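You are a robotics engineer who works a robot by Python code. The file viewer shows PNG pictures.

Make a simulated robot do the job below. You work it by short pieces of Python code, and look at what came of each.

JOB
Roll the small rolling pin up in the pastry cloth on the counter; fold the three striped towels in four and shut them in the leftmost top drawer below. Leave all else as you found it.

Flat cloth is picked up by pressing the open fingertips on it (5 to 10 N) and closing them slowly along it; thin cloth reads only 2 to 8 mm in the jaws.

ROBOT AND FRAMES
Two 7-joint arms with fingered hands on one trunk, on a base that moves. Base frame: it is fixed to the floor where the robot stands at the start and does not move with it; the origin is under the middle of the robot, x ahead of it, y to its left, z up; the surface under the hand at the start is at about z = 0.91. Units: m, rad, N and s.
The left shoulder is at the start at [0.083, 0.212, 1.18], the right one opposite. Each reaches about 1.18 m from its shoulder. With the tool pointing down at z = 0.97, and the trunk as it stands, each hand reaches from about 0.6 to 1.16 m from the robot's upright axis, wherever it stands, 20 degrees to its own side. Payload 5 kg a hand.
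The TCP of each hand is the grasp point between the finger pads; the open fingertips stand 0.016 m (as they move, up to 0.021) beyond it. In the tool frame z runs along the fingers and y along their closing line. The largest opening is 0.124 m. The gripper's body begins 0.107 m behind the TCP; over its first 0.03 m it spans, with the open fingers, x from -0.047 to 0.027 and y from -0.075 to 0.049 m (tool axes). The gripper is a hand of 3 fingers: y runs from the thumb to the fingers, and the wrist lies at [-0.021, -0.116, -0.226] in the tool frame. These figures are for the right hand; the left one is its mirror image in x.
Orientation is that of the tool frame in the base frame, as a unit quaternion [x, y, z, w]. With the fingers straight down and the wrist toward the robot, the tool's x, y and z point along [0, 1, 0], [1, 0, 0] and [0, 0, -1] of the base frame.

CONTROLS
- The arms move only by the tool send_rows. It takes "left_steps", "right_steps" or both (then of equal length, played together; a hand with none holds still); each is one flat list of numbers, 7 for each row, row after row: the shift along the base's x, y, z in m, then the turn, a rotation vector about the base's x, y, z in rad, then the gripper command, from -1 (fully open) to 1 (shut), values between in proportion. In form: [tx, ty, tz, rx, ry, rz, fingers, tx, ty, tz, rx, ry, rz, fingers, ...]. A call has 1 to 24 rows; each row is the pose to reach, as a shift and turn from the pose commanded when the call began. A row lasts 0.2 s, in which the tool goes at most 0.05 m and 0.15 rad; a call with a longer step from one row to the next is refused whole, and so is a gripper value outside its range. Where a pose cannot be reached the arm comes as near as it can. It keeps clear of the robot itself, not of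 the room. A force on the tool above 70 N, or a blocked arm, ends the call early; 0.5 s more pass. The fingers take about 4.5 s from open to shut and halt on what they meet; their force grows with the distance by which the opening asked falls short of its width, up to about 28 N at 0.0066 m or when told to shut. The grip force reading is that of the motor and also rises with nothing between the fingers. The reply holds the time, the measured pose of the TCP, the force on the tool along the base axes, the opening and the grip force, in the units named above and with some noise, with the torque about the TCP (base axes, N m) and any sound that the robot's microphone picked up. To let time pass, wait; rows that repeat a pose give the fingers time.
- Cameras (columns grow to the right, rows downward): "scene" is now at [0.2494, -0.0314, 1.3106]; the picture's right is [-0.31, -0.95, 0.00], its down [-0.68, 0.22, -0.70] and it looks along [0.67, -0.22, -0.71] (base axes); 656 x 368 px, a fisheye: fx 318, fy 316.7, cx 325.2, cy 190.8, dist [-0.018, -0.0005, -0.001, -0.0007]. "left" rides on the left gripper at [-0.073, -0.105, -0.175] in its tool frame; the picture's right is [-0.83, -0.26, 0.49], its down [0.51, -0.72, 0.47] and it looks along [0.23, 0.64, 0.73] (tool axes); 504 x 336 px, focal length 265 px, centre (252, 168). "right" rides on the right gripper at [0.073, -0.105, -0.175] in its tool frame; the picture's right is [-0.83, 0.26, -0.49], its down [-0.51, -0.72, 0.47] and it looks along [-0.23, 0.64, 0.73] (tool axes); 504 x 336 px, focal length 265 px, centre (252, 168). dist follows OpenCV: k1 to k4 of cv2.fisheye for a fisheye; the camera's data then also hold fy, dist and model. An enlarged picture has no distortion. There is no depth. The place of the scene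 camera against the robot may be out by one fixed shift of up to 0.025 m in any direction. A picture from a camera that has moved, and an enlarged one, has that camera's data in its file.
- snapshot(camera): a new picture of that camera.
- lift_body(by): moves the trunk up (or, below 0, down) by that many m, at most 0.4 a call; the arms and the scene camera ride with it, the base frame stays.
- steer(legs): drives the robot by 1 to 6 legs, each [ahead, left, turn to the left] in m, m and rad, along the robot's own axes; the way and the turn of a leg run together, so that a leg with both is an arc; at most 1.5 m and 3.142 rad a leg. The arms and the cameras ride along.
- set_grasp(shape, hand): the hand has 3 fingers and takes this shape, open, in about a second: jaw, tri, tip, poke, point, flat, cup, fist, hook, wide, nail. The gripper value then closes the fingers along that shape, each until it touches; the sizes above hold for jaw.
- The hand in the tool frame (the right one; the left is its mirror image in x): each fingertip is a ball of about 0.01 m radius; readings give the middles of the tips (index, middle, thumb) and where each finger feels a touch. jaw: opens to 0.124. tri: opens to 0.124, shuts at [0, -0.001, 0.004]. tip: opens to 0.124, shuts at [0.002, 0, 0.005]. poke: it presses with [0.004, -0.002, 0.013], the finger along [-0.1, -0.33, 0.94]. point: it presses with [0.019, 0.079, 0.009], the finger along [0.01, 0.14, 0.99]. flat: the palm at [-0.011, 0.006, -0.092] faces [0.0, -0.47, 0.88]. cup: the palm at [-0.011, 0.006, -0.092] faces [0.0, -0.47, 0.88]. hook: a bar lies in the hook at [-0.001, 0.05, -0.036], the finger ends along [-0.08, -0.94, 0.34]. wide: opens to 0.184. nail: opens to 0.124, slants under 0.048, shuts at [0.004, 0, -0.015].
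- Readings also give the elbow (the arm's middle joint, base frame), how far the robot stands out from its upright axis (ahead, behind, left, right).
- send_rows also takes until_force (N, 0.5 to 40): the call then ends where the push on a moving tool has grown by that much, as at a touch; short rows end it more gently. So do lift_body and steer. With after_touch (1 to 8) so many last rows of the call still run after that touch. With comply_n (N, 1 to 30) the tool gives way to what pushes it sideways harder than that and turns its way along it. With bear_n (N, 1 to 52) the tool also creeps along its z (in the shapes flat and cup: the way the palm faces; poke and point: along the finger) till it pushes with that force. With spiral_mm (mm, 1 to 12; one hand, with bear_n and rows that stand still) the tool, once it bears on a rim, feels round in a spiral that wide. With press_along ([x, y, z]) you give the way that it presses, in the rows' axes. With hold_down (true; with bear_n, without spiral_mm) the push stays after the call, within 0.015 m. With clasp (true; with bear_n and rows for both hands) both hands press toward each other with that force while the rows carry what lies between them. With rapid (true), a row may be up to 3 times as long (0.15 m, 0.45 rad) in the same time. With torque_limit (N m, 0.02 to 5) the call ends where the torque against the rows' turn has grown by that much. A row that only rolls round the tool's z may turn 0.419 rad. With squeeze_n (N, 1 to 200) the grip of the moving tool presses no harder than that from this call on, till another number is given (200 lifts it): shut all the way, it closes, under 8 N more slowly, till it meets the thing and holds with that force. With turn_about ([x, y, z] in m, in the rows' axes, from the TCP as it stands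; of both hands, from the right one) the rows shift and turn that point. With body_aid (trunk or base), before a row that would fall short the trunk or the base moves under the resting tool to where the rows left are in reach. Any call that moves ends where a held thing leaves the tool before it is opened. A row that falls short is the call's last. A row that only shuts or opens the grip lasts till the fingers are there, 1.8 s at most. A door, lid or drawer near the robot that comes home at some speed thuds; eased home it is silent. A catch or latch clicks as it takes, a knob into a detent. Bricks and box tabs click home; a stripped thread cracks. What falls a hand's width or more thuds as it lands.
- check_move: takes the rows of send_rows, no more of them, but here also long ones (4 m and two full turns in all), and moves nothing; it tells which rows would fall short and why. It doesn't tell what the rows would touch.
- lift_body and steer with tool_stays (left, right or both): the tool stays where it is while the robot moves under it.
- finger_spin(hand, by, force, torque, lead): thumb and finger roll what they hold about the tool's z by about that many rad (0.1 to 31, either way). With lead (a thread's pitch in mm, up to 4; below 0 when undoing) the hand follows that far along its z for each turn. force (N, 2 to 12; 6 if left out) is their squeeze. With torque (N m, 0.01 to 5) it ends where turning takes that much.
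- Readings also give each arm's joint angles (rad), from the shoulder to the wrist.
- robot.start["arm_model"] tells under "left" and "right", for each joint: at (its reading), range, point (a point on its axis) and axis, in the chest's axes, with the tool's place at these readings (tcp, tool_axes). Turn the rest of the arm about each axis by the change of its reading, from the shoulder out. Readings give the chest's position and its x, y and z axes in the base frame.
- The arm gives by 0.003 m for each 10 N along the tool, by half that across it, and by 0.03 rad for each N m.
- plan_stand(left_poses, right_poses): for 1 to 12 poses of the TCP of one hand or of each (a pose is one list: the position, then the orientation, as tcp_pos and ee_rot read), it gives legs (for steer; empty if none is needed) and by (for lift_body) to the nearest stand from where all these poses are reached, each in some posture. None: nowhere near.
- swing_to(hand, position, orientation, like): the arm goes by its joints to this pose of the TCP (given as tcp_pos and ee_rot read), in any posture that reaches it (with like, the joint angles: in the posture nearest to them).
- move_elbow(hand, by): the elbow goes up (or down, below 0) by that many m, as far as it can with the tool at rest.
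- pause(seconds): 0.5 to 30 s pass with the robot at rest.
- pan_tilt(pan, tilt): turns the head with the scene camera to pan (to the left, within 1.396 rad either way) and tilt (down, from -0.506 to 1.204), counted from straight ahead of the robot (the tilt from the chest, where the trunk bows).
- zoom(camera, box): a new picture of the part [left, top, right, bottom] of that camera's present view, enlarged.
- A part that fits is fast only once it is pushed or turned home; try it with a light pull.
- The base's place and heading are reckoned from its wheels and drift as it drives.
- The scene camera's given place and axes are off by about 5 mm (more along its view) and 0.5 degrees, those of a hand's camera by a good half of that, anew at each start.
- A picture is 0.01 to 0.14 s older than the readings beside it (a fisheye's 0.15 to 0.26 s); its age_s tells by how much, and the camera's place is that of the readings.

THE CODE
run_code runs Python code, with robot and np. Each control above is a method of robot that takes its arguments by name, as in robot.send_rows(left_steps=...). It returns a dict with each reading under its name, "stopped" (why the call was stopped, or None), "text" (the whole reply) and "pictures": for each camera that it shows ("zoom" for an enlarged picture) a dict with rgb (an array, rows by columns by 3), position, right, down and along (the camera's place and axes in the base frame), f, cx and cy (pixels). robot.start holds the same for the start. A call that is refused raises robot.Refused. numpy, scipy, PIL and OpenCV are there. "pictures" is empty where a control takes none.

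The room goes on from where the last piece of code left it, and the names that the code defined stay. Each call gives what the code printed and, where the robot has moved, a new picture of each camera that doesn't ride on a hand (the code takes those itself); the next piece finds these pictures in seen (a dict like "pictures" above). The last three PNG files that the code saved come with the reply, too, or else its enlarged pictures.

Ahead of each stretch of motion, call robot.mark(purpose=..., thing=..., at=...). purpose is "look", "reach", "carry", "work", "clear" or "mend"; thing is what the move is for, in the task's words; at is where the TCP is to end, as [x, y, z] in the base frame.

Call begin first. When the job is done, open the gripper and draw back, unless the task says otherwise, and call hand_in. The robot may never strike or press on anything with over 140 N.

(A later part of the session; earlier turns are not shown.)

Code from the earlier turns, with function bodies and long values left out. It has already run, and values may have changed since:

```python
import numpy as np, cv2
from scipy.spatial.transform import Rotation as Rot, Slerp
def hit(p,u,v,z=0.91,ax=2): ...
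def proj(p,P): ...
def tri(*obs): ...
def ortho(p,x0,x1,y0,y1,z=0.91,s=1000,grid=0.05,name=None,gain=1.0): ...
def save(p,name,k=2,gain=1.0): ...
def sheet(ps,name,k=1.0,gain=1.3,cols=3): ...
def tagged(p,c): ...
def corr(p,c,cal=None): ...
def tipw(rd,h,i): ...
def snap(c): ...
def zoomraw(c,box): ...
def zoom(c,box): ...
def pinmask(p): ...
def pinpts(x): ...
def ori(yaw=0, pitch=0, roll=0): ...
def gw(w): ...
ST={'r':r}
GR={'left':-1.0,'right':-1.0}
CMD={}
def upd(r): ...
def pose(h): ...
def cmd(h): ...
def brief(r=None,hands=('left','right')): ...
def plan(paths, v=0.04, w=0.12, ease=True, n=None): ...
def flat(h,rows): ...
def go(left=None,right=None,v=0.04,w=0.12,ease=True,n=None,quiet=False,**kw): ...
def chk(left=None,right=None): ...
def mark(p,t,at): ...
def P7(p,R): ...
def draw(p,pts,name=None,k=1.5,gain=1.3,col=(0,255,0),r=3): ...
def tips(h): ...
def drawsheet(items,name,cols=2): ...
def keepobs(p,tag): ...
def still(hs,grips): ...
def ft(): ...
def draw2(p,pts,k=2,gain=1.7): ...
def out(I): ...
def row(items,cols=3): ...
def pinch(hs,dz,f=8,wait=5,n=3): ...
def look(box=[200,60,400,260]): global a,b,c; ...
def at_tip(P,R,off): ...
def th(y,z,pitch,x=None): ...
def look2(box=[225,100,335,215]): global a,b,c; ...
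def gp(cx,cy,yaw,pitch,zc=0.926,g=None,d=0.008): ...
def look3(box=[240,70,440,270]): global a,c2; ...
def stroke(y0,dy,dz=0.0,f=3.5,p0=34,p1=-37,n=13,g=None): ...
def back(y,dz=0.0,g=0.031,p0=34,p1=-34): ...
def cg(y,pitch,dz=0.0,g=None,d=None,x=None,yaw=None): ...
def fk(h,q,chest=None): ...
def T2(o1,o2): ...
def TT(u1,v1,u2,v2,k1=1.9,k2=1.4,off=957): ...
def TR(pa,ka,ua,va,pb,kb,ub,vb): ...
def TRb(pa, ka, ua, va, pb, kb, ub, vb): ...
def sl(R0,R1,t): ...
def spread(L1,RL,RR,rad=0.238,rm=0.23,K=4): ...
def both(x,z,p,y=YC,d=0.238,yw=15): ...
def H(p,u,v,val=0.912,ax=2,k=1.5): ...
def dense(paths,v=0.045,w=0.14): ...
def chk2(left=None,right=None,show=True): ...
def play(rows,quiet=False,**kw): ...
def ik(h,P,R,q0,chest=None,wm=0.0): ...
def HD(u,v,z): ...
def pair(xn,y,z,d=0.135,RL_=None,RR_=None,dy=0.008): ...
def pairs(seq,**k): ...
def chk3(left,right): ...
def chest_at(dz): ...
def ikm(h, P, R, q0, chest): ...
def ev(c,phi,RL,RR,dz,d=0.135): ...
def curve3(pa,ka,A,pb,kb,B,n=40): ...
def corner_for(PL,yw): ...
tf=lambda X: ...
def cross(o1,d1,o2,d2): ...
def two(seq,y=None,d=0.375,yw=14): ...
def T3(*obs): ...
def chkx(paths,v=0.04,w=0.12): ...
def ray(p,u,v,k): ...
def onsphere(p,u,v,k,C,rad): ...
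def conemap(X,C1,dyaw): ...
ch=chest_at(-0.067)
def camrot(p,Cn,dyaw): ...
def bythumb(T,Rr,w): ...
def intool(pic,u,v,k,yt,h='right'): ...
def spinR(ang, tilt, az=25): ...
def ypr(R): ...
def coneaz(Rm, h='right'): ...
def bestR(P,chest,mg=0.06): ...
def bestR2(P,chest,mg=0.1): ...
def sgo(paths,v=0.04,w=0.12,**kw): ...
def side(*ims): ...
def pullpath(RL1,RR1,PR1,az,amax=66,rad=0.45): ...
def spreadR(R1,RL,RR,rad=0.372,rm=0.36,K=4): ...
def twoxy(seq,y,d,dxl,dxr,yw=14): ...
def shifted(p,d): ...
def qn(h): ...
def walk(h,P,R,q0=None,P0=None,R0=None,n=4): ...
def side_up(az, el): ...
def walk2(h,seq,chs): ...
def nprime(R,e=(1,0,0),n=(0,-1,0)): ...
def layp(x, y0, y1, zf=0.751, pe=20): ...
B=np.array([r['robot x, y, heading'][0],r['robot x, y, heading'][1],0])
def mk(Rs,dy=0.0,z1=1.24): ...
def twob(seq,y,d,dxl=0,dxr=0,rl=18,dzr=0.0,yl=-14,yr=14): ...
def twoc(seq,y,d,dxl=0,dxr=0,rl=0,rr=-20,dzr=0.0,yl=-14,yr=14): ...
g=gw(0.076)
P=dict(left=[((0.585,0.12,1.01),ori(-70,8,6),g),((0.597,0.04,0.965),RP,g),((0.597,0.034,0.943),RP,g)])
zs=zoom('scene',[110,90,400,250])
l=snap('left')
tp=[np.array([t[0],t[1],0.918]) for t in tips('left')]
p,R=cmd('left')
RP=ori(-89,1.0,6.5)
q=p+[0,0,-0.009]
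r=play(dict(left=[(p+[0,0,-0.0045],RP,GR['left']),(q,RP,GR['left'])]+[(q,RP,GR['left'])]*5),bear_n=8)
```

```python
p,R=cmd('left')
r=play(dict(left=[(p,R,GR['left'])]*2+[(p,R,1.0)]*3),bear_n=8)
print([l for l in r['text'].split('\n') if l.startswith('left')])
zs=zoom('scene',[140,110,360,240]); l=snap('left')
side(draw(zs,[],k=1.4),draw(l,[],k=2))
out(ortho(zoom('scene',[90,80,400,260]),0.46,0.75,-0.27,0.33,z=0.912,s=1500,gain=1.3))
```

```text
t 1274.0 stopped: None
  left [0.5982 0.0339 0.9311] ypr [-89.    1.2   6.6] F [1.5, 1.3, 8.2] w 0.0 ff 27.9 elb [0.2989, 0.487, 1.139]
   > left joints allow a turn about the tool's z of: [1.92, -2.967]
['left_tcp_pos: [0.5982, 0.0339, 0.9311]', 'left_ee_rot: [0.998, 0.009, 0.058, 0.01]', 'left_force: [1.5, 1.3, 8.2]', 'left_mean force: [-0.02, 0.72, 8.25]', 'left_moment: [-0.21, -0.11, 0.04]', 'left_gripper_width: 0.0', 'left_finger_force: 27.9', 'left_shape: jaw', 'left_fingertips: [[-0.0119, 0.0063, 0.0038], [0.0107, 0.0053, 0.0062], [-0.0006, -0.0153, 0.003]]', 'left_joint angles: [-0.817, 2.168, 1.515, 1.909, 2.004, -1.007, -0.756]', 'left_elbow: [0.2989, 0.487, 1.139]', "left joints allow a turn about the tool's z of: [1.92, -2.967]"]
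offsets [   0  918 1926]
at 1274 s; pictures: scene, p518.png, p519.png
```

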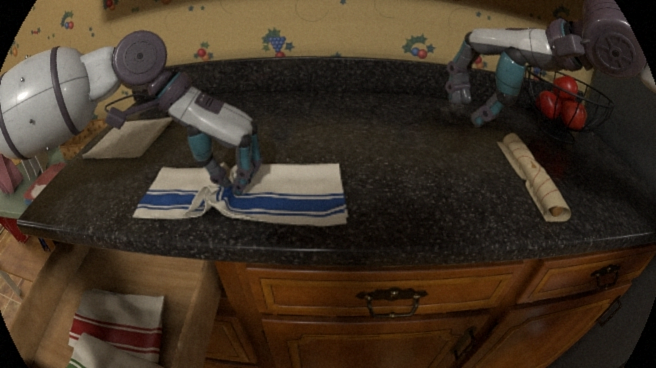

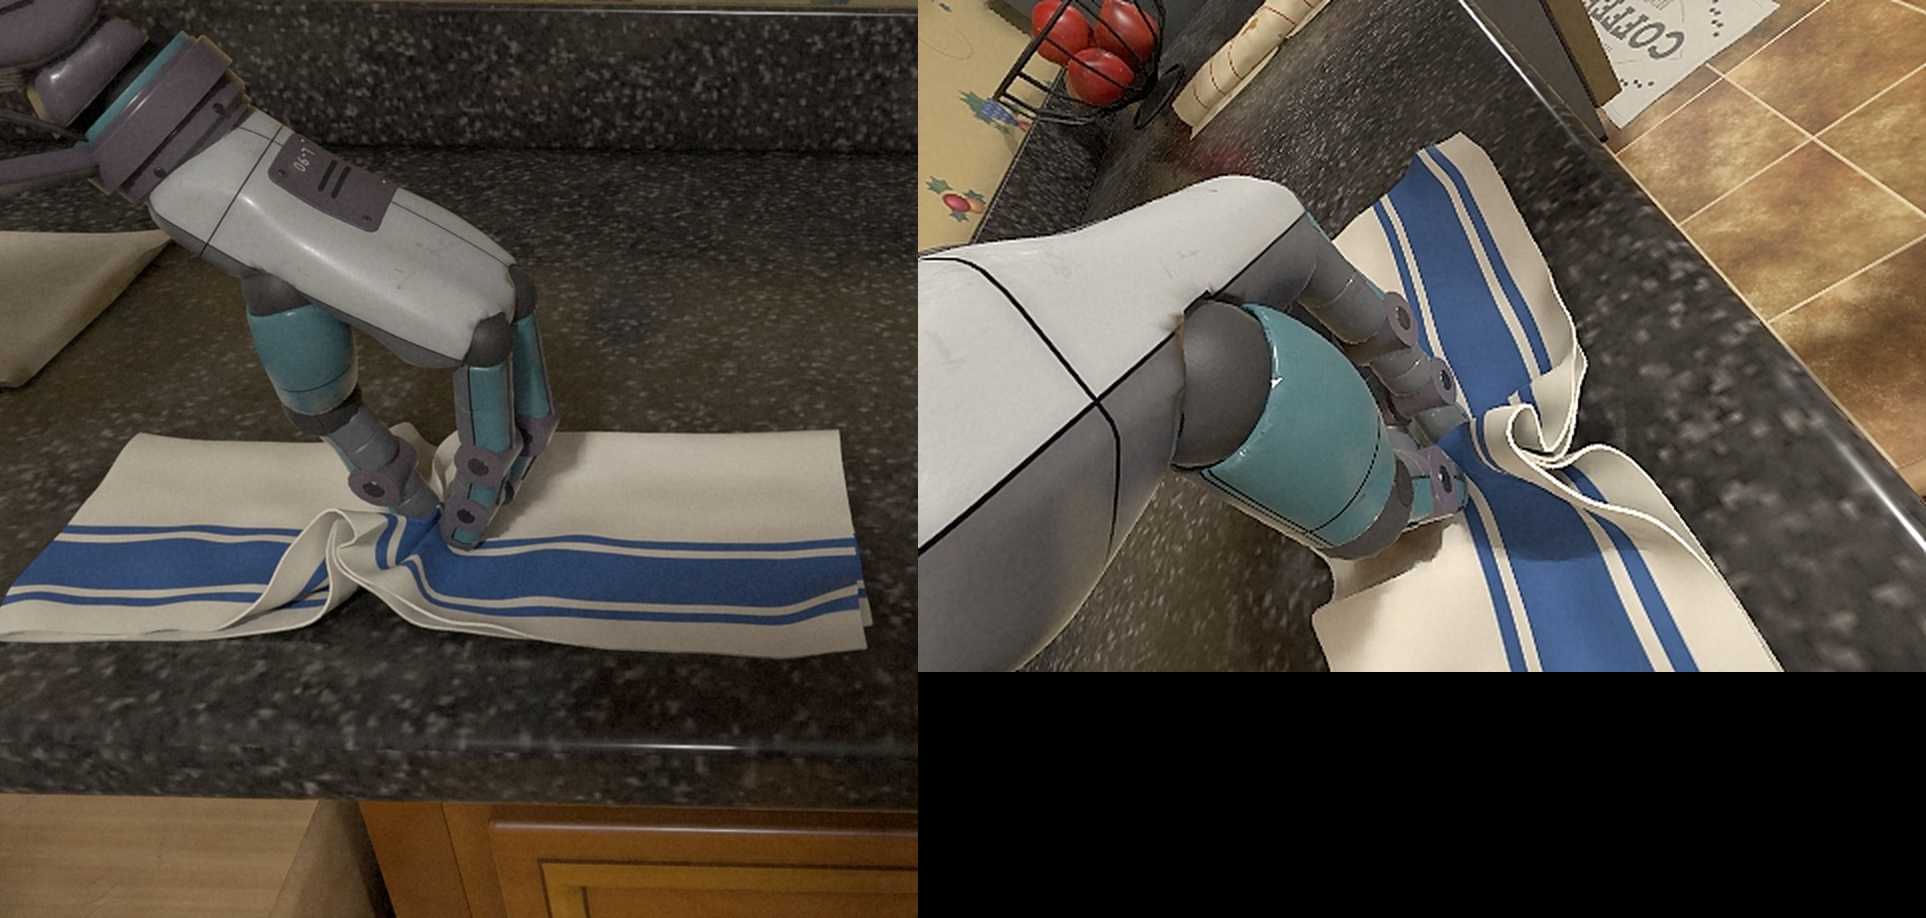

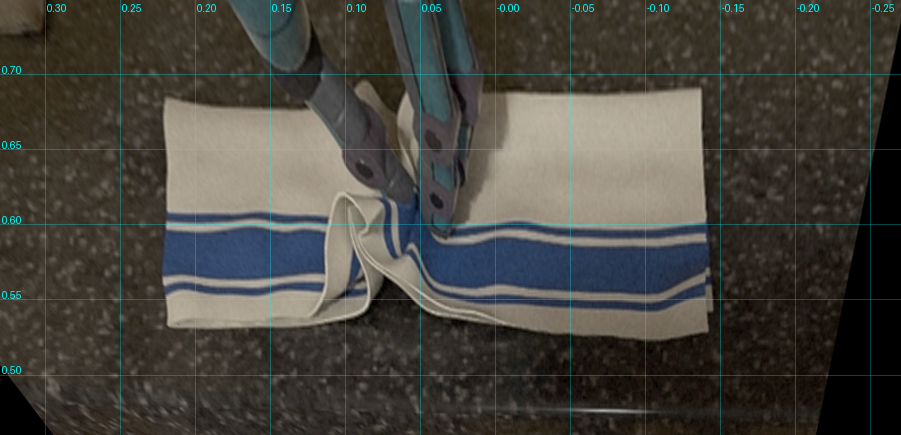

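```python
p,R=cmd('left'); RP=ori(-89,0.5,6)
mark('work','blue striped towel',(0.598,0.036,1.17))
r=go(left=[((0.598,0.035,0.995),RP,None)],v=0.008)
zs=zoom('scene',[140,90,360,240]); l=snap('left'); zr=snap('right')
side(draw(zs,[],k=1.4),draw(l,[],k=2))
out(draw(zr,[pose('left')[0]],k=2))
```

```text
t 1276.5 stopped: None
  left [0.5974 0.0355 0.9908] ypr [-89.    0.1   5.6] F [-0.2, 0.5, -0.3] w 0.0 ff 28.0 elb [0.303, 0.481, 1.164]
   > left joints allow a turn about the tool's z of: [1.745, -2.793]
offsets [   0  918 1926]
at 1277 s; pictures: scene, p520.png, p521.png
```

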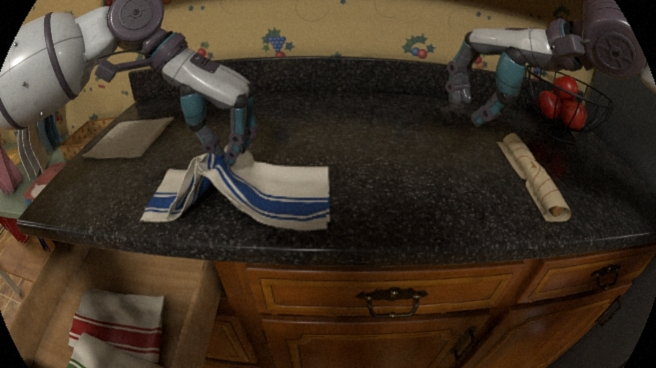

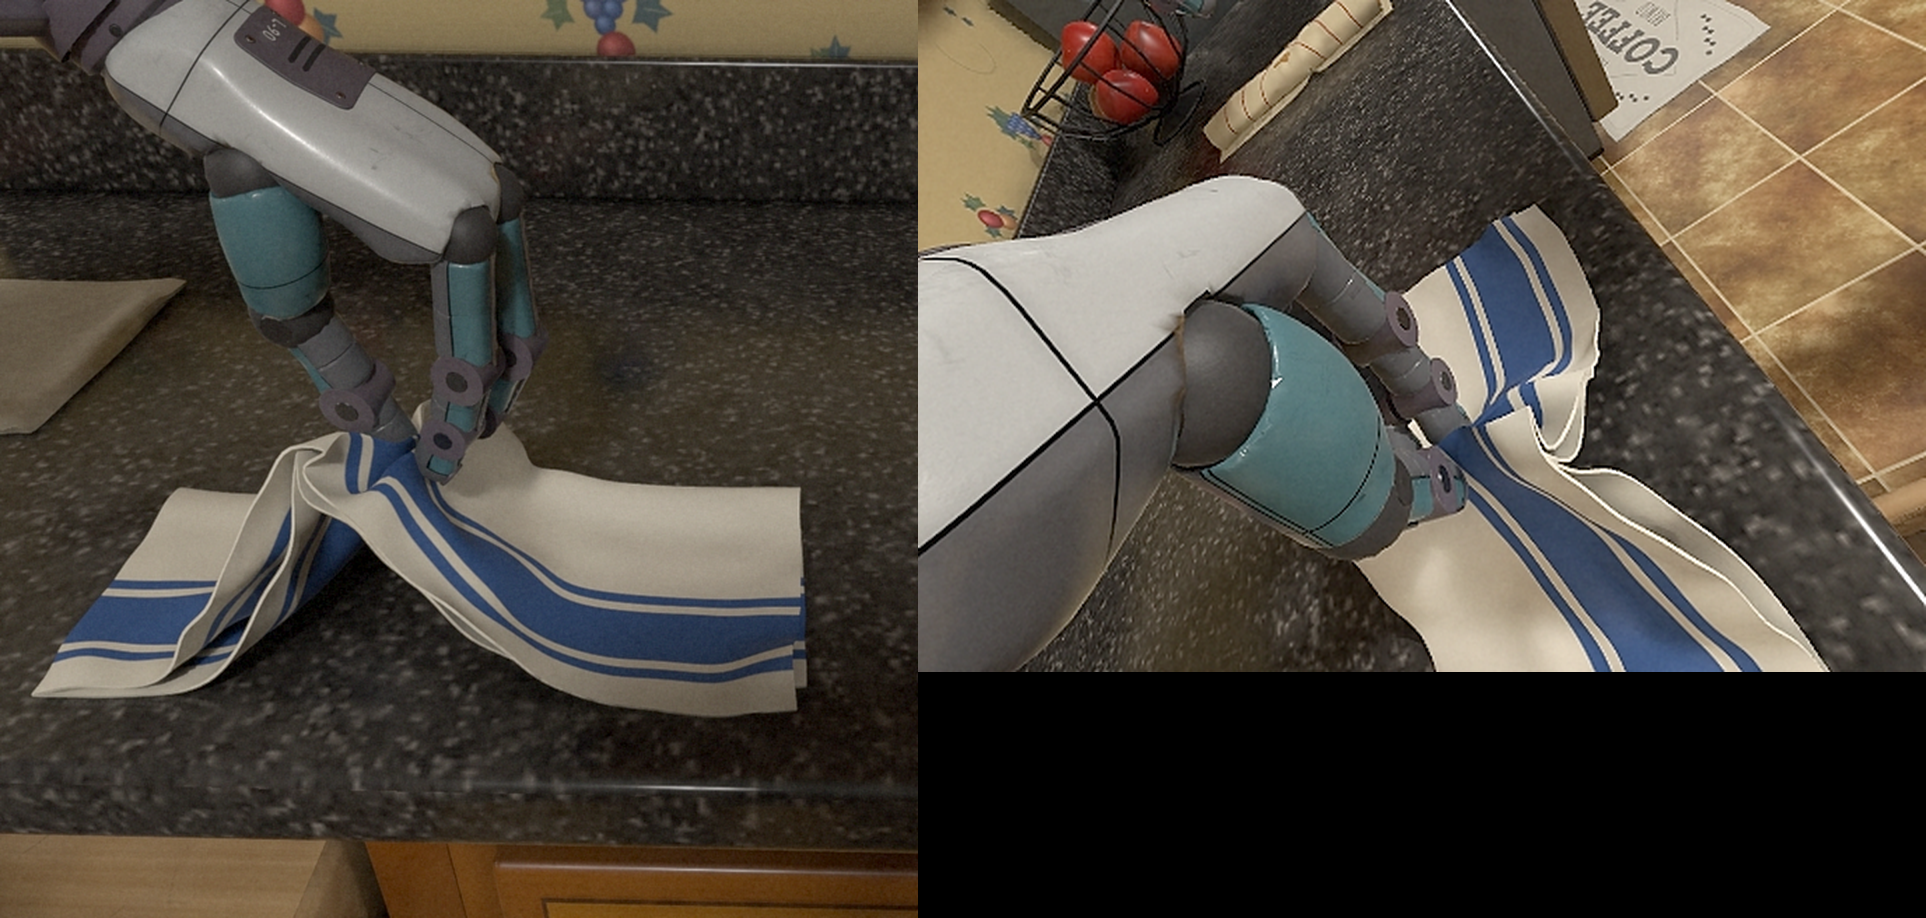

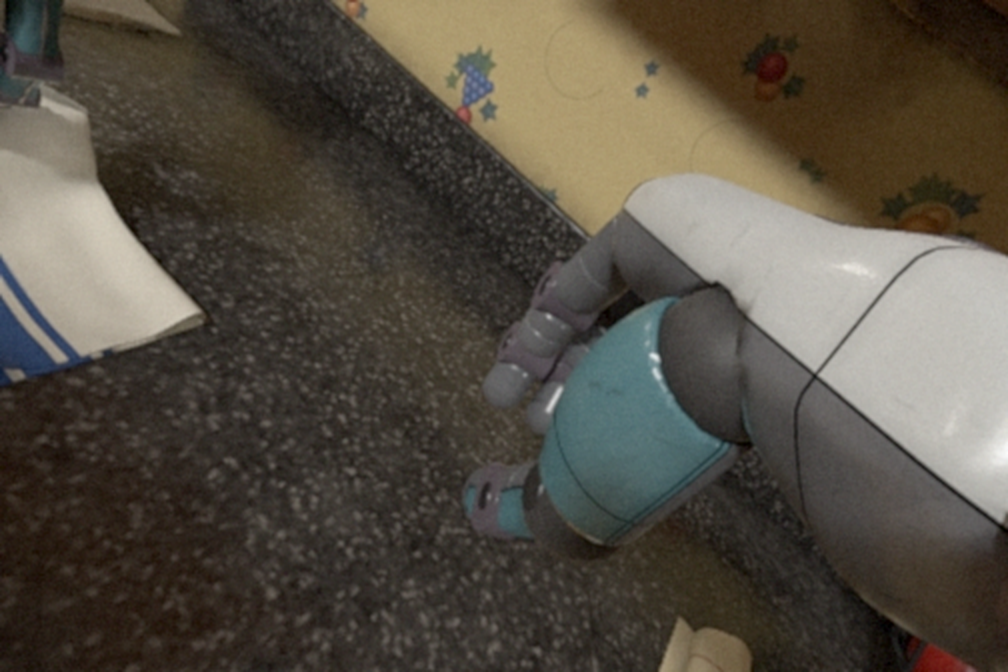

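```python
r=go(left=[((0.598,0.036,1.16),RP,None)],v=0.012)
zs=zoom('scene',[140,20,360,240]); l=snap('left'); zr=snap('right')
side(draw(zs,[],k=1.4),draw(l,[],k=2))
```

```text
t 1283.4 stopped: None
  left [0.5977 0.0365 1.1558] ypr [-89.1   0.    5.7] F [-0.4, 0.6, -0.4] w 0.0 ff 27.6 elb [0.31, 0.4569, 1.231]
   > left joints allow a turn about the tool's z of: [1.222, -2.618]
offsets [   0  918 1926]
at 1284 s; pictures: scene, p522.png
```

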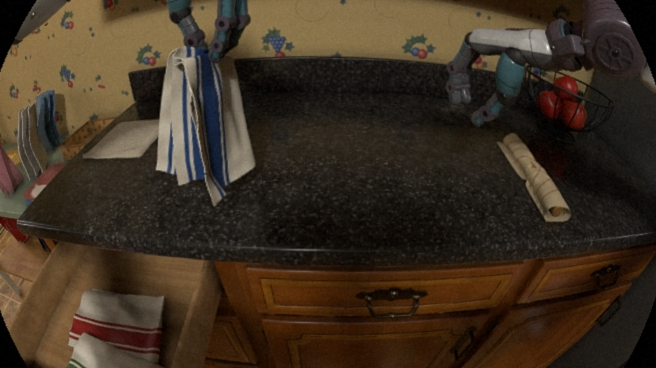

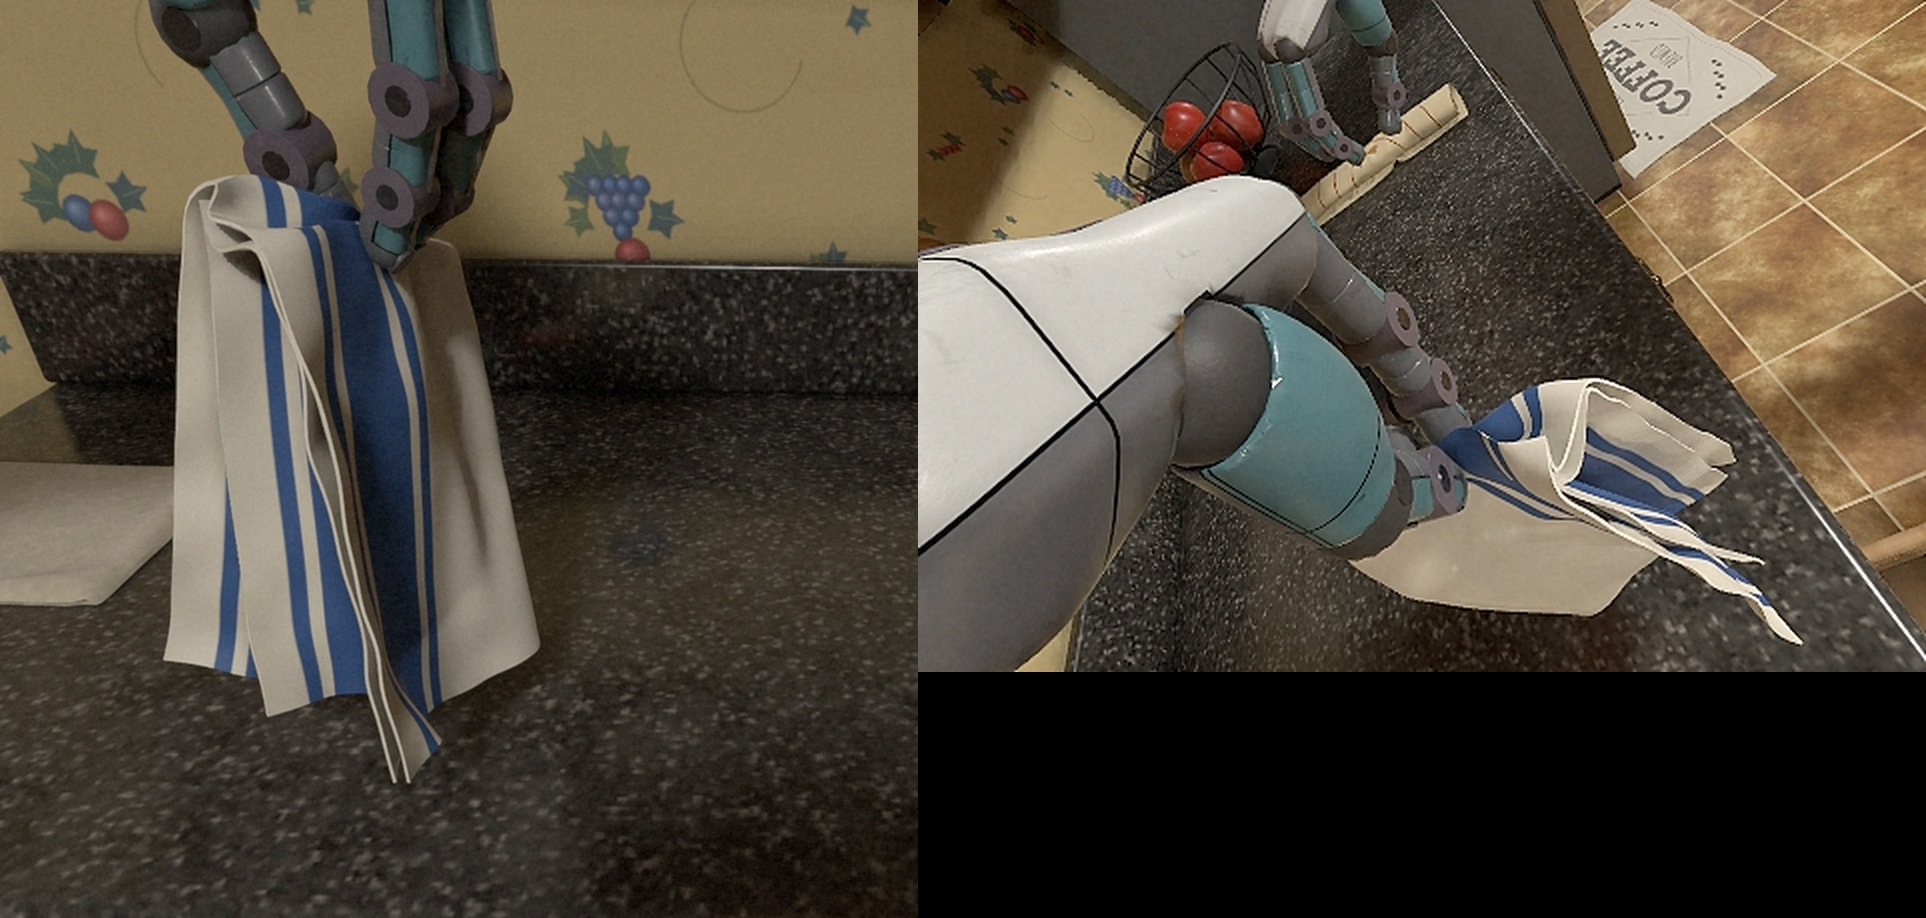

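```python
zs2=shifted(zs,(0,-0.0035,-0.003))
for a,b in [((164,660),(882,644)),((268,716),(845,563)),((394,782),(817,462)),((408,782),(813,445)),((200,185),(640,480))]:
    print(TR(zs2,1.4,*a,l,2,*b))
print(pose('left')[0])
upd(robot.pan_tilt(pan=0.65,tilt=1.0))
s=snap('scene'); zd=zoom('scene',[130,40,480,340])
side(draw(zd,[],k=1.4),ortho(zd,0.1,0.55,0.05,0.55,z=0.74,s=1800,gain=1.4))
```

```text
(array([0.5242, 0.1295, 1.0081]), array([0.0004, 0.0004]))
(array([0.519 , 0.0938, 0.9855]), array([0.0001, 0.0001]))
(array([0.5007, 0.0412, 0.9683]), array([0.0018, 0.0018]))
(array([0.4968, 0.0333, 0.9721]), array([0.0024, 0.0024]))
(array([0.5507, 0.0756, 1.1671]), array([0.0027, 0.0027]))
[0.5977 0.0365 1.1558]
offsets [   0  918 1818]
at 1288 s; pictures: scene, p523.png
```

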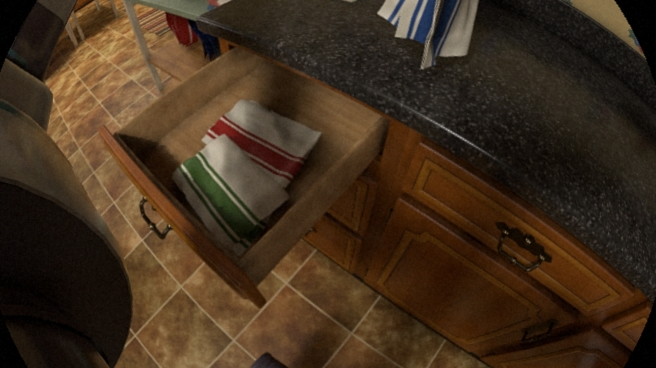

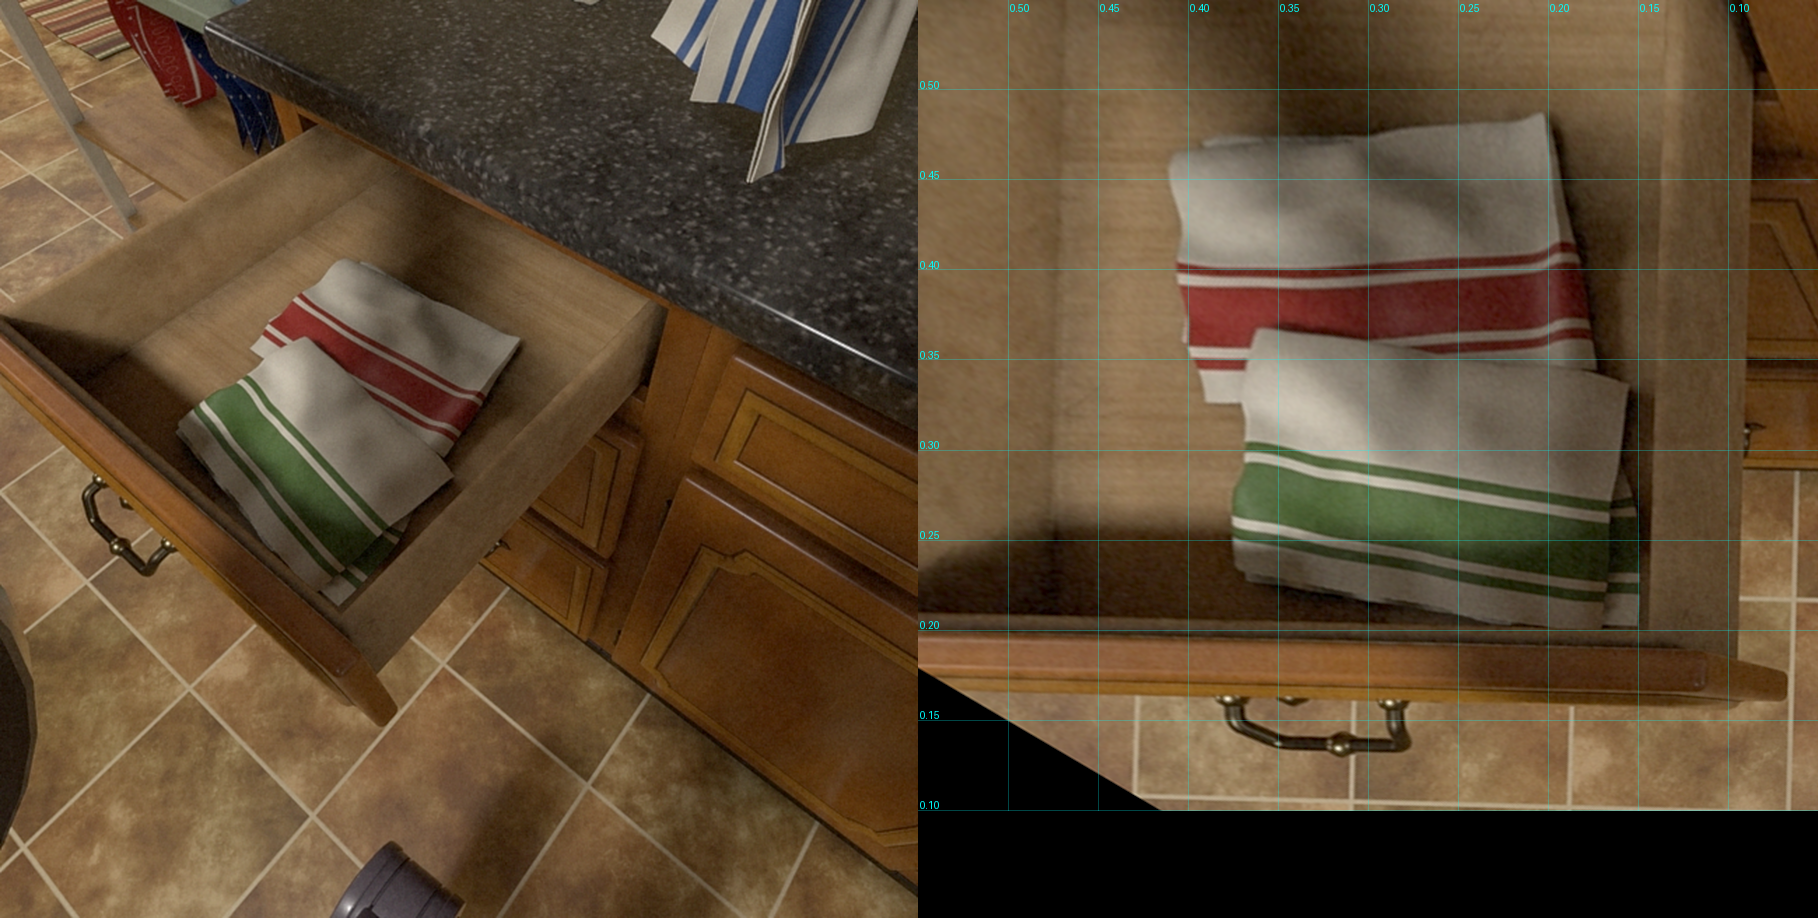

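```python
T=pose('left')[0]
for nm,uv in [('Rfar',(540,648)),('Rhem',(440,702))]:
    for rad in (0.185,0.2): print(nm,rad,onsphere(zs2,*uv,1.4,T,rad))
for nm,uv in [('Lfar',(682,615)),('Lhem',(735,565)),('Lfar-up',(432,560))]:
    for rad in (0.17,0.185,0.2): print(nm,rad,onsphere(l,*uv,2,T,rad))
zr=zoom('right',[0,0,200,170])
zl=zoom('left',[190,150,480,336])
side(draw(zr,[T],k=1.8),draw(zl,[T],k=2))
```

```text
Rfar 0.185 [array([ 0.4568, -0.0347,  1.0591]), array([0.585 , 0.0003, 0.9746])]
Rfar 0.2 [array([ 0.4319, -0.0415,  1.0755]), array([0.6098, 0.007 , 0.9583])]
Rhem 0.185 [array([0.4621, 0.0019, 1.0346]), array([0.5329, 0.0304, 0.9824])]
Rhem 0.2 [array([ 0.4295, -0.0112,  1.0585]), array([0.5655, 0.0435, 0.9584])]
Lfar 0.17 [array([0.5214, 0.1318, 1.2744]), array([0.6064, 0.0881, 0.9938])]
Lfar 0.185 [array([0.6113, 0.0856, 0.9777])]
Lfar 0.2 [array([0.616 , 0.0832, 0.9621])]
Lhem 0.17 [array([0.5161, 0.1297, 1.2725]), array([0.5676, 0.076 , 0.9932])]
Lhem 0.185 [array([0.5707, 0.0728, 0.9763])]
Lhem 0.2 [array([0.5737, 0.0696, 0.9599])]
Lfar-up 0.17 [array([0.7284, 0.0146, 1.0492])]
Lfar-up 0.185 [array([0.7376, 0.0094, 1.0379])]
Lfar-up 0.2 [array([0.7468, 0.0042, 1.0265])]
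offsets [   0  907 1915]
at 1292 s; pictures: p524.png
```

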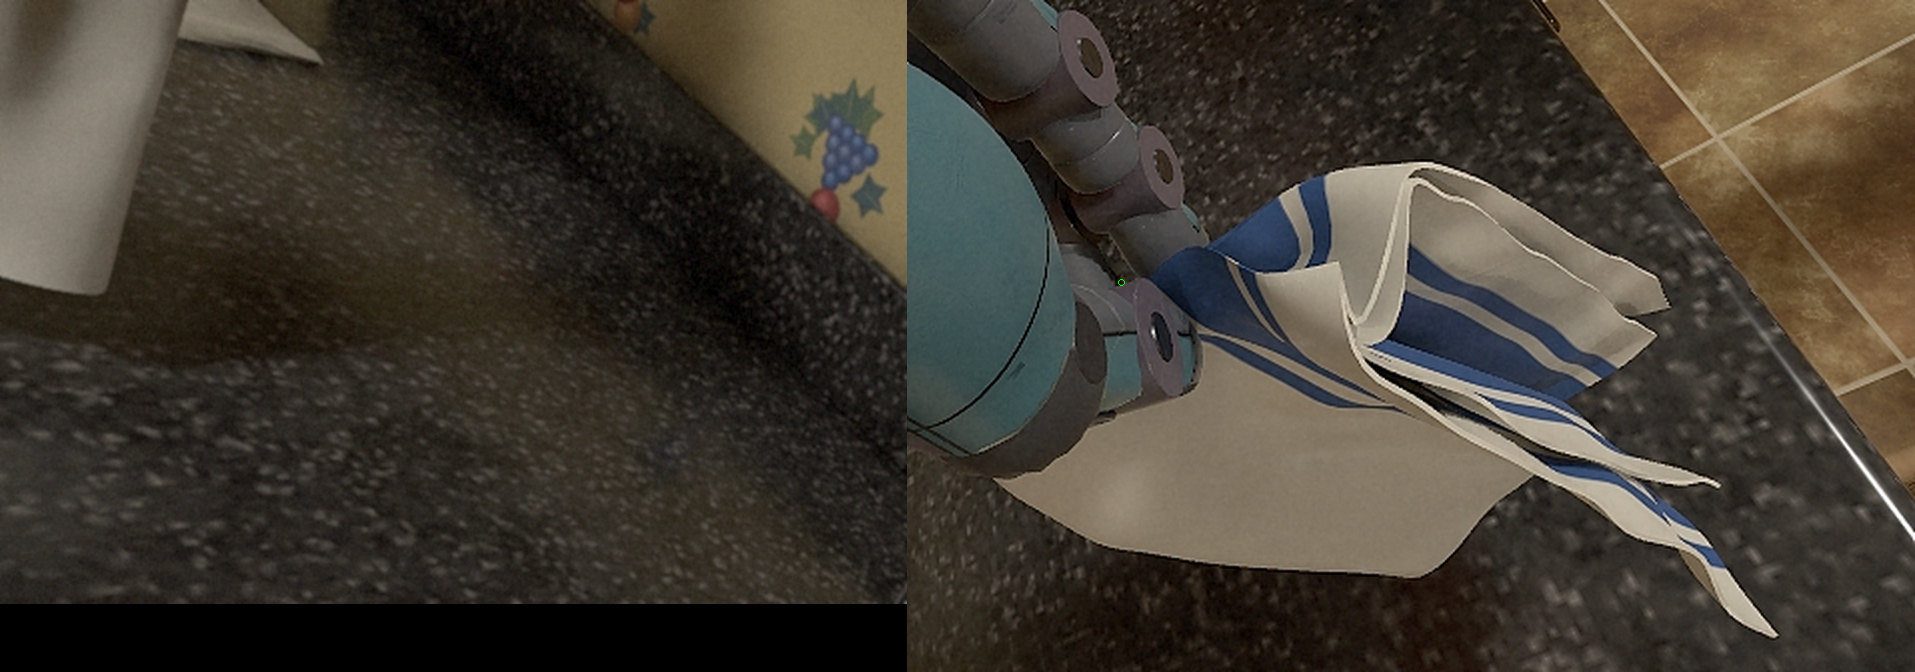

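```python
print(TR(shifted(zs,(0,-0.0085,-0.007)),1.4,540,648,zr,1.8,105,293))
curve3(shifted(zs,(0,-0.0085,-0.007)),1.4,[(540,648),(510,500),(470,300)],zr,1.8,[(105,293),(125,200),(150,100),(182,0)])
CMD.clear()
for x in (0.30,0.33):
  for yaw,pit in ((-89,0),(-80,0),(-89,-10),(-80,-10)):
    seq=[((0.5,0.25,1.16),ori(yaw,0,5)),((x,0.39,1.1),ori(yaw,0,5)),((x,0.39,0.94),ori(yaw,0,5)),((x,0.33,0.88),ori(yaw,pit/2,5)),((x,0.26,0.81),ori(yaw,pit,5)),((x,0.21,0.775),ori(yaw,pit,5))]
    print(x,yaw,pit,walk2('left',seq,ch))
```

```text
(array([0.6306, 0.0079, 0.9412]), array([0.0006, 0.0006]))
(540, 648) [0.6306 0.0079 0.9412] [0.0006 0.0006]
(510, 500) [0.6381 0.0125 1.0181] [0.0004 0.0004]
(470, 300) [0.6397 0.0089 1.0814] [0.0253 0.0253]
0.3 -89 0 [(0.0, 0.45, 6), (0.0, 0.29, 6), (0.0, 0.34, 4), (0.0, 0.22, 4), (0.0, 0.11, 4), (0.0, 0.06, 4)]
0.3 -80 0 [(0.0, 0.51, 6), (0.0, 0.34, 6), (0.0, 0.31, 4), (0.0, 0.19, 4), (0.0, 0.08, 4), (0.0, 0.02, 4)]
0.3 -89 -10 [(0.0, 0.45, 6), (0.0, 0.29, 6), (0.0, 0.34, 4), (0.0, 0.18, 4), (0.0, 0.05, 4), (0.001, 0.0, 4)]
0.3 -80 -10 [(0.0, 0.51, 6), (0.0, 0.34, 6), (0.0, 0.31, 4), (0.0, 0.16, 4), (0.0, 0.02, 4), (0.008, 0.0, 4)]
0.33 -89 0 [(0.0, 0.45, 6), (0.0, 0.3, 6), (0.0, 0.35, 1), (0.0, 0.27, 4), (0.0, 0.17, 4), (0.0, 0.12, 4)]
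0.33 -80 0 [(0.0, 0.51, 6), (0.0, 0.34, 6), (0.0, 0.36, 4), (0.0, 0.24, 4), (0.0, 0.13, 4), (0.0, 0.08, 4)]
0.33 -89 -10 [(0.0, 0.45, 6), (0.0, 0.3, 6), (0.0, 0.35, 1), (0.0, 0.23, 4), (0.0, 0.1, 4), (0.0, 0.06, 4)]
0.33 -80 -10 [(0.0, 0.51, 6), (0.0, 0.34, 6), (0.0, 0.36, 4), (0.0, 0.21, 4), (0.0, 0.08, 4), (0.0, 0.03, 4)]
at 1292 s; pictures: none, as the robot has not moved
```

```python
print([l for l in ST['r']['text'].split('\n') if l.startswith(('robot x','stands out','chest','trunk','head'))])
B0=B.copy(); print(B0)
def walk3(h,seq,Bn):
    q=qn(h); P0,R0=pose(h); P0=P0-B0+Bn; o=[]
    for P,R in seq:
        for t in (0.5,1):
            q,e,m,j,el=ikm(h,P0+(np.array(P)-P0)*t-Bn,sl(R0,R,t),q,ch)
        P0,R0=np.array(P),R; o.append((round(float(e),3),round(float(m),2),j))
    return o
x=0.32; Rl=ori(-85,0,15); RH=ori(-1.7,50)
lay=[((x,0.39,1.1),Rl),((x,0.39,0.95),Rl),((x,0.30,0.86),Rl),((x,0.21,0.775),ori(-85,-10,15)),((x,0.22,0.93),Rl)]
for bx,by in ((-0.25,0.0),(-0.3,0.0),(-0.3,0.1),(-0.35,0.05),(-0.4,0.1)):
    Bn=np.array([bx,by,0])
    shut=[((0.2,0.28,0.95),ori(-45,20,5)),((0.10,0.29,0.85),ori(-10,45)),((0.135,0.29,0.753),RH),((0.3,0.285,0.753),RH),((0.472,0.28,0.753),RH)]
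    print((bx,by),walk3('left',lay+shut,Bn))
import glob,os
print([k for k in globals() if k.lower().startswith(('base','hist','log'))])
```

```text
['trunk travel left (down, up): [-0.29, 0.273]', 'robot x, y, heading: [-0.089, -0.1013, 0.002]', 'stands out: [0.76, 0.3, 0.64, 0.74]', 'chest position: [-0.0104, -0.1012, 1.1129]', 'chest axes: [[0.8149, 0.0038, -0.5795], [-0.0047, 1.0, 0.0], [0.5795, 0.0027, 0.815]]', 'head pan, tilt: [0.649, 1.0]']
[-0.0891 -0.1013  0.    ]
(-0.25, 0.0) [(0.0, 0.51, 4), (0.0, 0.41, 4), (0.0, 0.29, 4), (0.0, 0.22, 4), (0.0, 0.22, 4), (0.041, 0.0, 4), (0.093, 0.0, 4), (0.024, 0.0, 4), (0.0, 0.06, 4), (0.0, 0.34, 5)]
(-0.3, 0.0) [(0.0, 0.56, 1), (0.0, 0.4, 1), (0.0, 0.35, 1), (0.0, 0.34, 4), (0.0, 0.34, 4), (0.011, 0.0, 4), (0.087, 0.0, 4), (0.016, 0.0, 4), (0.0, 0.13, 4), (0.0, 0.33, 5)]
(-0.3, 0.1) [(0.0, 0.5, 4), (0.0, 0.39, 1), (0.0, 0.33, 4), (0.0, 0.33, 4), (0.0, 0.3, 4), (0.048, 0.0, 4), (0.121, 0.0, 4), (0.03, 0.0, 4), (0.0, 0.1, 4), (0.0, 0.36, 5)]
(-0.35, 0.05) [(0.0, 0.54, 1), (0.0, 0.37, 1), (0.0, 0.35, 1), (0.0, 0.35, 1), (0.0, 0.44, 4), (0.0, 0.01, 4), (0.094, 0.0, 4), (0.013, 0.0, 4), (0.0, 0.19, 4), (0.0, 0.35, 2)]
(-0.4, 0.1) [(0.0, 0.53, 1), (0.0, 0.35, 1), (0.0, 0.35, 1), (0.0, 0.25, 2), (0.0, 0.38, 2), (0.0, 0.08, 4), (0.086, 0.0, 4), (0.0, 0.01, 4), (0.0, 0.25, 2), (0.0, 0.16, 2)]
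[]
at 1292 s; pictures: none, as the robot has not moved
```

```python
def walk4(h,seq,Bn,chs):
    q=qn(h); P0,R0=pose(h); P0=P0-B0+Bn; o=[]
    for P,R in seq:
        for t in (0.33,0.66,1):
            q,e,m,j,el=ikm(h,P0+(np.array(P)-P0)*t-Bn,sl(R0,R,t),q,chs)
        P0,R0=np.array(P),R; o.append((round(float(e),3),round(float(m),2),j))
    return o
print(ch[0],chest_at(-0.067)[0])
lay=[((x,0.39,1.1),Rl),((x,0.39,0.95),Rl),((x,0.21,0.775),ori(-85,-10,15)),((x,0.22,0.93),Rl)]
for dz in (-0.067,0.0,0.07,0.14):
  for bx,by in ((-0.2,-0.1),(-0.3,-0.1),(-0.3,0.0),(-0.38,-0.05)):
    Bn=np.array([bx,by,0]); RH2=ori(-1.7,42)
    shut=[((0.19,0.29,0.93),ori(-45,15,5)),((0.115,0.29,0.79),ori(-5,38)),((0.135,0.29,0.753),RH2),((0.3,0.285,0.753),ori(-1.7,47)),((0.472,0.28,0.753),RH)]
    print(dz,(bx,by),walk4('left',lay+shut,Bn,ch if dz<-0.06 else chest_at(dz)))
```

```text
[0.0802 0.     1.1235] [0.0802 0.     1.1235]
-0.067 (-0.2, -0.1) [(0.0, 0.46, 6), (0.0, 0.48, 4), (0.0, 0.17, 4), (0.0, 0.2, 4), (0.006, 0.0, 4), (0.036, 0.0, 4), (0.012, 0.0, 4), (0.0, 0.08, 4), (0.0, 0.33, 4)]
-0.067 (-0.3, -0.1) [(0.0, 0.51, 6), (0.0, 0.41, 1), (0.0, 0.35, 1), (0.0, 0.43, 4), (0.0, 0.12, 4), (0.027, 0.0, 4), (0.0, 0.0, 4), (0.0, 0.2, 4), (0.0, 0.49, 2)]
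-0.067 (-0.3, 0.0) [(0.0, 0.56, 1), (0.0, 0.43, 1), (0.0, 0.34, 4), (0.0, 0.34, 4), (0.011, 0.0, 4), (0.074, 0.0, 4), (0.039, 0.0, 4), (0.0, 0.12, 4), (0.0, 0.36, 2)]
-0.067 (-0.38, -0.05) [(0.0, 0.52, 1), (0.0, 0.35, 1), (0.0, 0.35, 1), (0.0, 0.47, 1), (0.0, 0.19, 4), (0.026, 0.0, 4), (0.0, 0.01, 4), (0.0, 0.29, 4), (0.0, 0.39, 2)]
0.0 (-0.2, -0.1) [(0.0, 0.48, 1), (0.0, 0.35, 1), (0.0, 0.25, 4), (0.0, 0.23, 4), (0.0, 0.01, 4), (0.0, 0.01, 4), (0.0, 0.1, 4), (0.0, 0.22, 4), (0.0, 0.47, 4)]
0.0 (-0.3, -0.1) [(0.0, 0.42, 1), (0.0, 0.35, 1), (0.0, 0.35, 1), (0.0, 0.46, 4), (0.0, 0.16, 4), (0.0, 0.05, 4), (0.0, 0.14, 4), (0.0, 0.34, 4), (0.0, 0.66, 4)]
0.0 (-0.3, 0.0) [(0.0, 0.42, 1), (0.0, 0.35, 1), (0.0, 0.35, 1), (0.0, 0.37, 4), (0.0, 0.0, 4), (0.024, 0.0, 4), (0.0, 0.04, 4), (0.0, 0.26, 4), (0.0, 0.36, 2)]
0.0 (-0.38, -0.05) [(0.0, 0.38, 1), (0.0, 0.35, 1), (0.0, 0.35, 1), (0.0, 0.48, 1), (0.0, 0.23, 4), (0.0, 0.06, 4), (0.0, 0.16, 4), (0.0, 0.43, 4), (0.0, 0.79, 2)]
0.07 (-0.2, -0.1) [(0.0, 0.36, 1), (0.0, 0.35, 1), (0.0, 0.35, 1), (0.0, 0.28, 4), (0.0, 0.07, 4), (0.0, 0.15, 4), (0.0, 0.25, 4), (0.0, 0.39, 4), (0.0, 0.52, 2)]
0.07 (-0.3, -0.1) [(0.0, 0.35, 1), (0.0, 0.35, 1), (0.0, 0.35, 1), (0.0, 0.51, 4), (0.0, 0.22, 4), (0.0, 0.19, 4), (0.0, 0.3, 4), (0.0, 0.51, 4), (0.0, 0.75, 2)]
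0.07 (-0.3, 0.0) [(0.0, 0.35, 1), (0.0, 0.35, 1), (0.0, 0.28, 2), (0.0, 0.43, 4), (0.0, 0.08, 4), (0.0, 0.09, 4), (0.0, 0.21, 4), (0.0, 0.43, 4), (0.0, 0.64, 2)]
0.07 (-0.38, -0.05) [(0.0, 0.35, 1), (0.0, 0.35, 1), (0.0, 0.26, 2), (0.0, 0.43, 1), (0.0, 0.3, 4), (0.0, 0.21, 4), (0.0, 0.32, 4), (0.0, 0.59, 4), (0.0, 0.71, 2)]
0.14 (-0.2, -0.1) [(0.0, 0.38, 1), (0.0, 0.35, 1), (0.0, 0.23, 1), (0.0, 0.37, 4), (0.0, 0.17, 4), (0.0, 0.31, 4), (0.0, 0.38, 2), (0.0, 0.51, 2), (0.0, 0.59, 2)]
0.14 (-0.3, -0.1) [(0.0, 0.35, 1), (0.0, 0.35, 1), (0.0, 0.19, 1), (0.0, 0.35, 5), (0.0, 0.31, 4), (0.0, 0.36, 4), (0.0, 0.47, 4), (0.0, 0.69, 4), (0.0, 0.99, 5)]
0.14 (-0.3, 0.0) [(0.0, 0.37, 1), (0.0, 0.35, 1), (0.0, 0.1, 1), (0.0, 0.35, 1), (0.0, 0.18, 4), (0.054, 0.0, 1), (0.089, 0.0, 1), (0.067, 0.0, 1), (0.076, 0.0, 1)]
0.14 (-0.38, -0.05) [(0.0, 0.35, 1), (0.0, 0.3, 1), (0.0, 0.09, 1), (0.0, 0.3, 1), (0.0, 0.35, 5), (0.019, 0.0, 1), (0.056, 0.0, 1), (0.051, 0.0, 1), (0.081, 0.0, 1)]
at 1292 s; pictures: none, as the robot has not moved
```

```python
mark('carry','blue striped towel',(0.32,0.39,1.05))
r=upd(robot.steer(legs=[[-0.13,0,0]])); CMD.clear(); print(r['stopped'])
if not r['stopped']:
    r=upd(robot.lift_body(by=0.13)); CMD.clear()
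brief()
print([l for l in r['text'].split('\n') if l.startswith(('robot x','stands out','chest','trunk','head'))])
s=snap('scene'); l=snap('left')
side(draw(s,[],k=1.5),draw(l,[],k=1.8))
```

```text
None
t 1295.8 stopped: None
  left [0.47   0.0364 1.2846] ypr [-88.9  -0.1   6. ] F [-0.1, 0.8, -0.1] w 0.0 ff 27.8 elb [0.1329, 0.4369, 1.44]
  right [ 0.4722 -0.3308  1.1993] ypr [25.1 18.1  0.1] F [-0.3, 0.5, 0.2] w 0.0281 ff 0.2 elb [-0.0102, -0.7163, 1.453]
['trunk travel left (down, up): [-0.421, 0.143]', 'robot x, y, heading: [-0.2202, -0.1026, 0.004]', 'stands out: [0.76, 0.26, 0.63, 0.71]', 'chest position: [-0.1608, -0.1024, 1.2364]', 'chest axes: [[0.8814, 0.0053, -0.4723], [-0.006, 1.0, 0.0001], [0.4723, 0.0027, 0.8814]]', 'head pan, tilt: [0.649, 1.0]']
offsets [   0  984 1891]
at 1296 s; pictures: scene, p525.png
```

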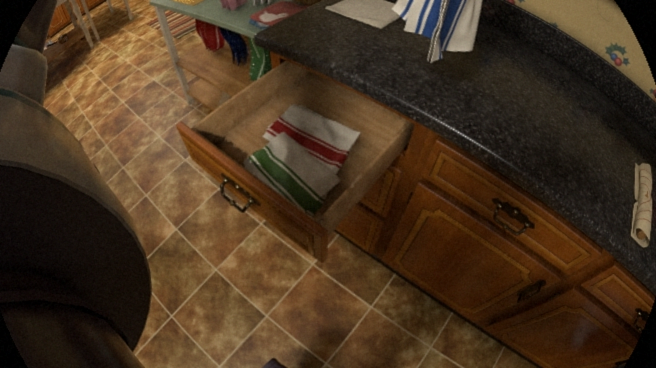

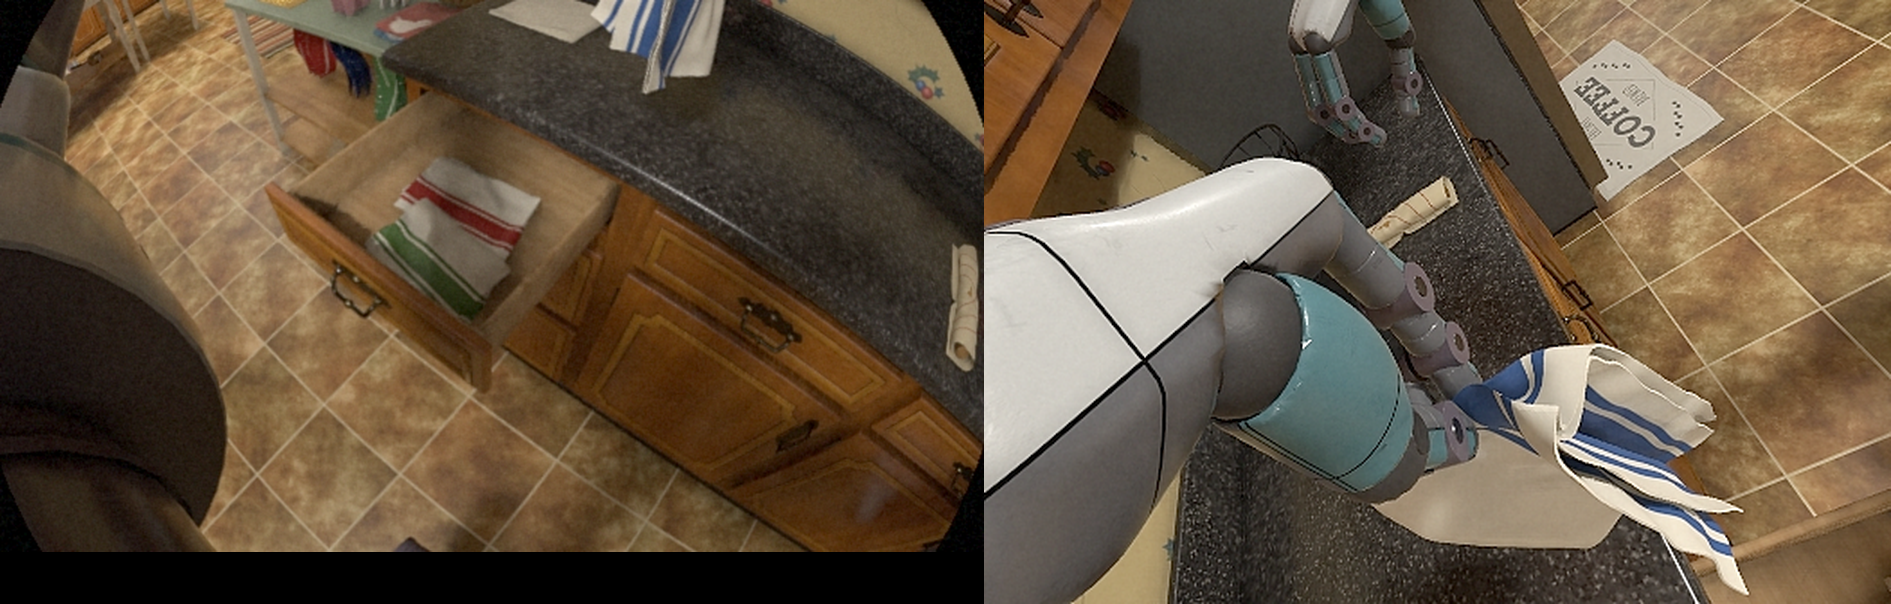

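```python
B=np.array([-0.2202,-0.1026,0.]); B0=B.copy()
ch=(np.array([-0.1608+0.2202,0,1.2364]),Rot.from_euler('y',np.arcsin(0.4723)).as_matrix())
Rl=ori(-77,0,15)
P=dict(left=[((0.37,0.25,1.2),ori(-82,0,11),None),((0.32,0.385,1.06),Rl,None)])
print(walk2('left',[(a,b) for a,b,_ in P['left']]+[((0.32,0.39,0.95),Rl),((0.32,0.3,0.86),Rl),((0.32,0.22,0.78),ori(-77,-8,15))],ch))
if chkx(P,0.022,0.06):
    r=sgo(P,0.022,0.06)
    upd(robot.pause(seconds=1.5))
zd=zoom('scene',[170,0,400,230]); l=snap('left')
side(draw(zd,[pose('left')[0]],k=1.4),draw(l,[],k=2))
```

```text
[(0.0, 0.55, 4), (0.0, 0.5, 4), (0.0, 0.51, 4), (0.0, 0.4, 4), (0.0, 0.34, 4)]
24 OK
t 1304.7 stopped: None
  left [0.3191 0.3849 1.0613] ypr [-77.2   0.   14.7] F [0.0, 0.8, -0.6] w 0.0 ff 27.8 elb [-0.1629, 0.587, 1.188]
   > left joints allow a turn about the tool's z of: [2.443, -3.491]
offsets [   0  918 1926]
at 1306 s; pictures: scene, p526.png
```

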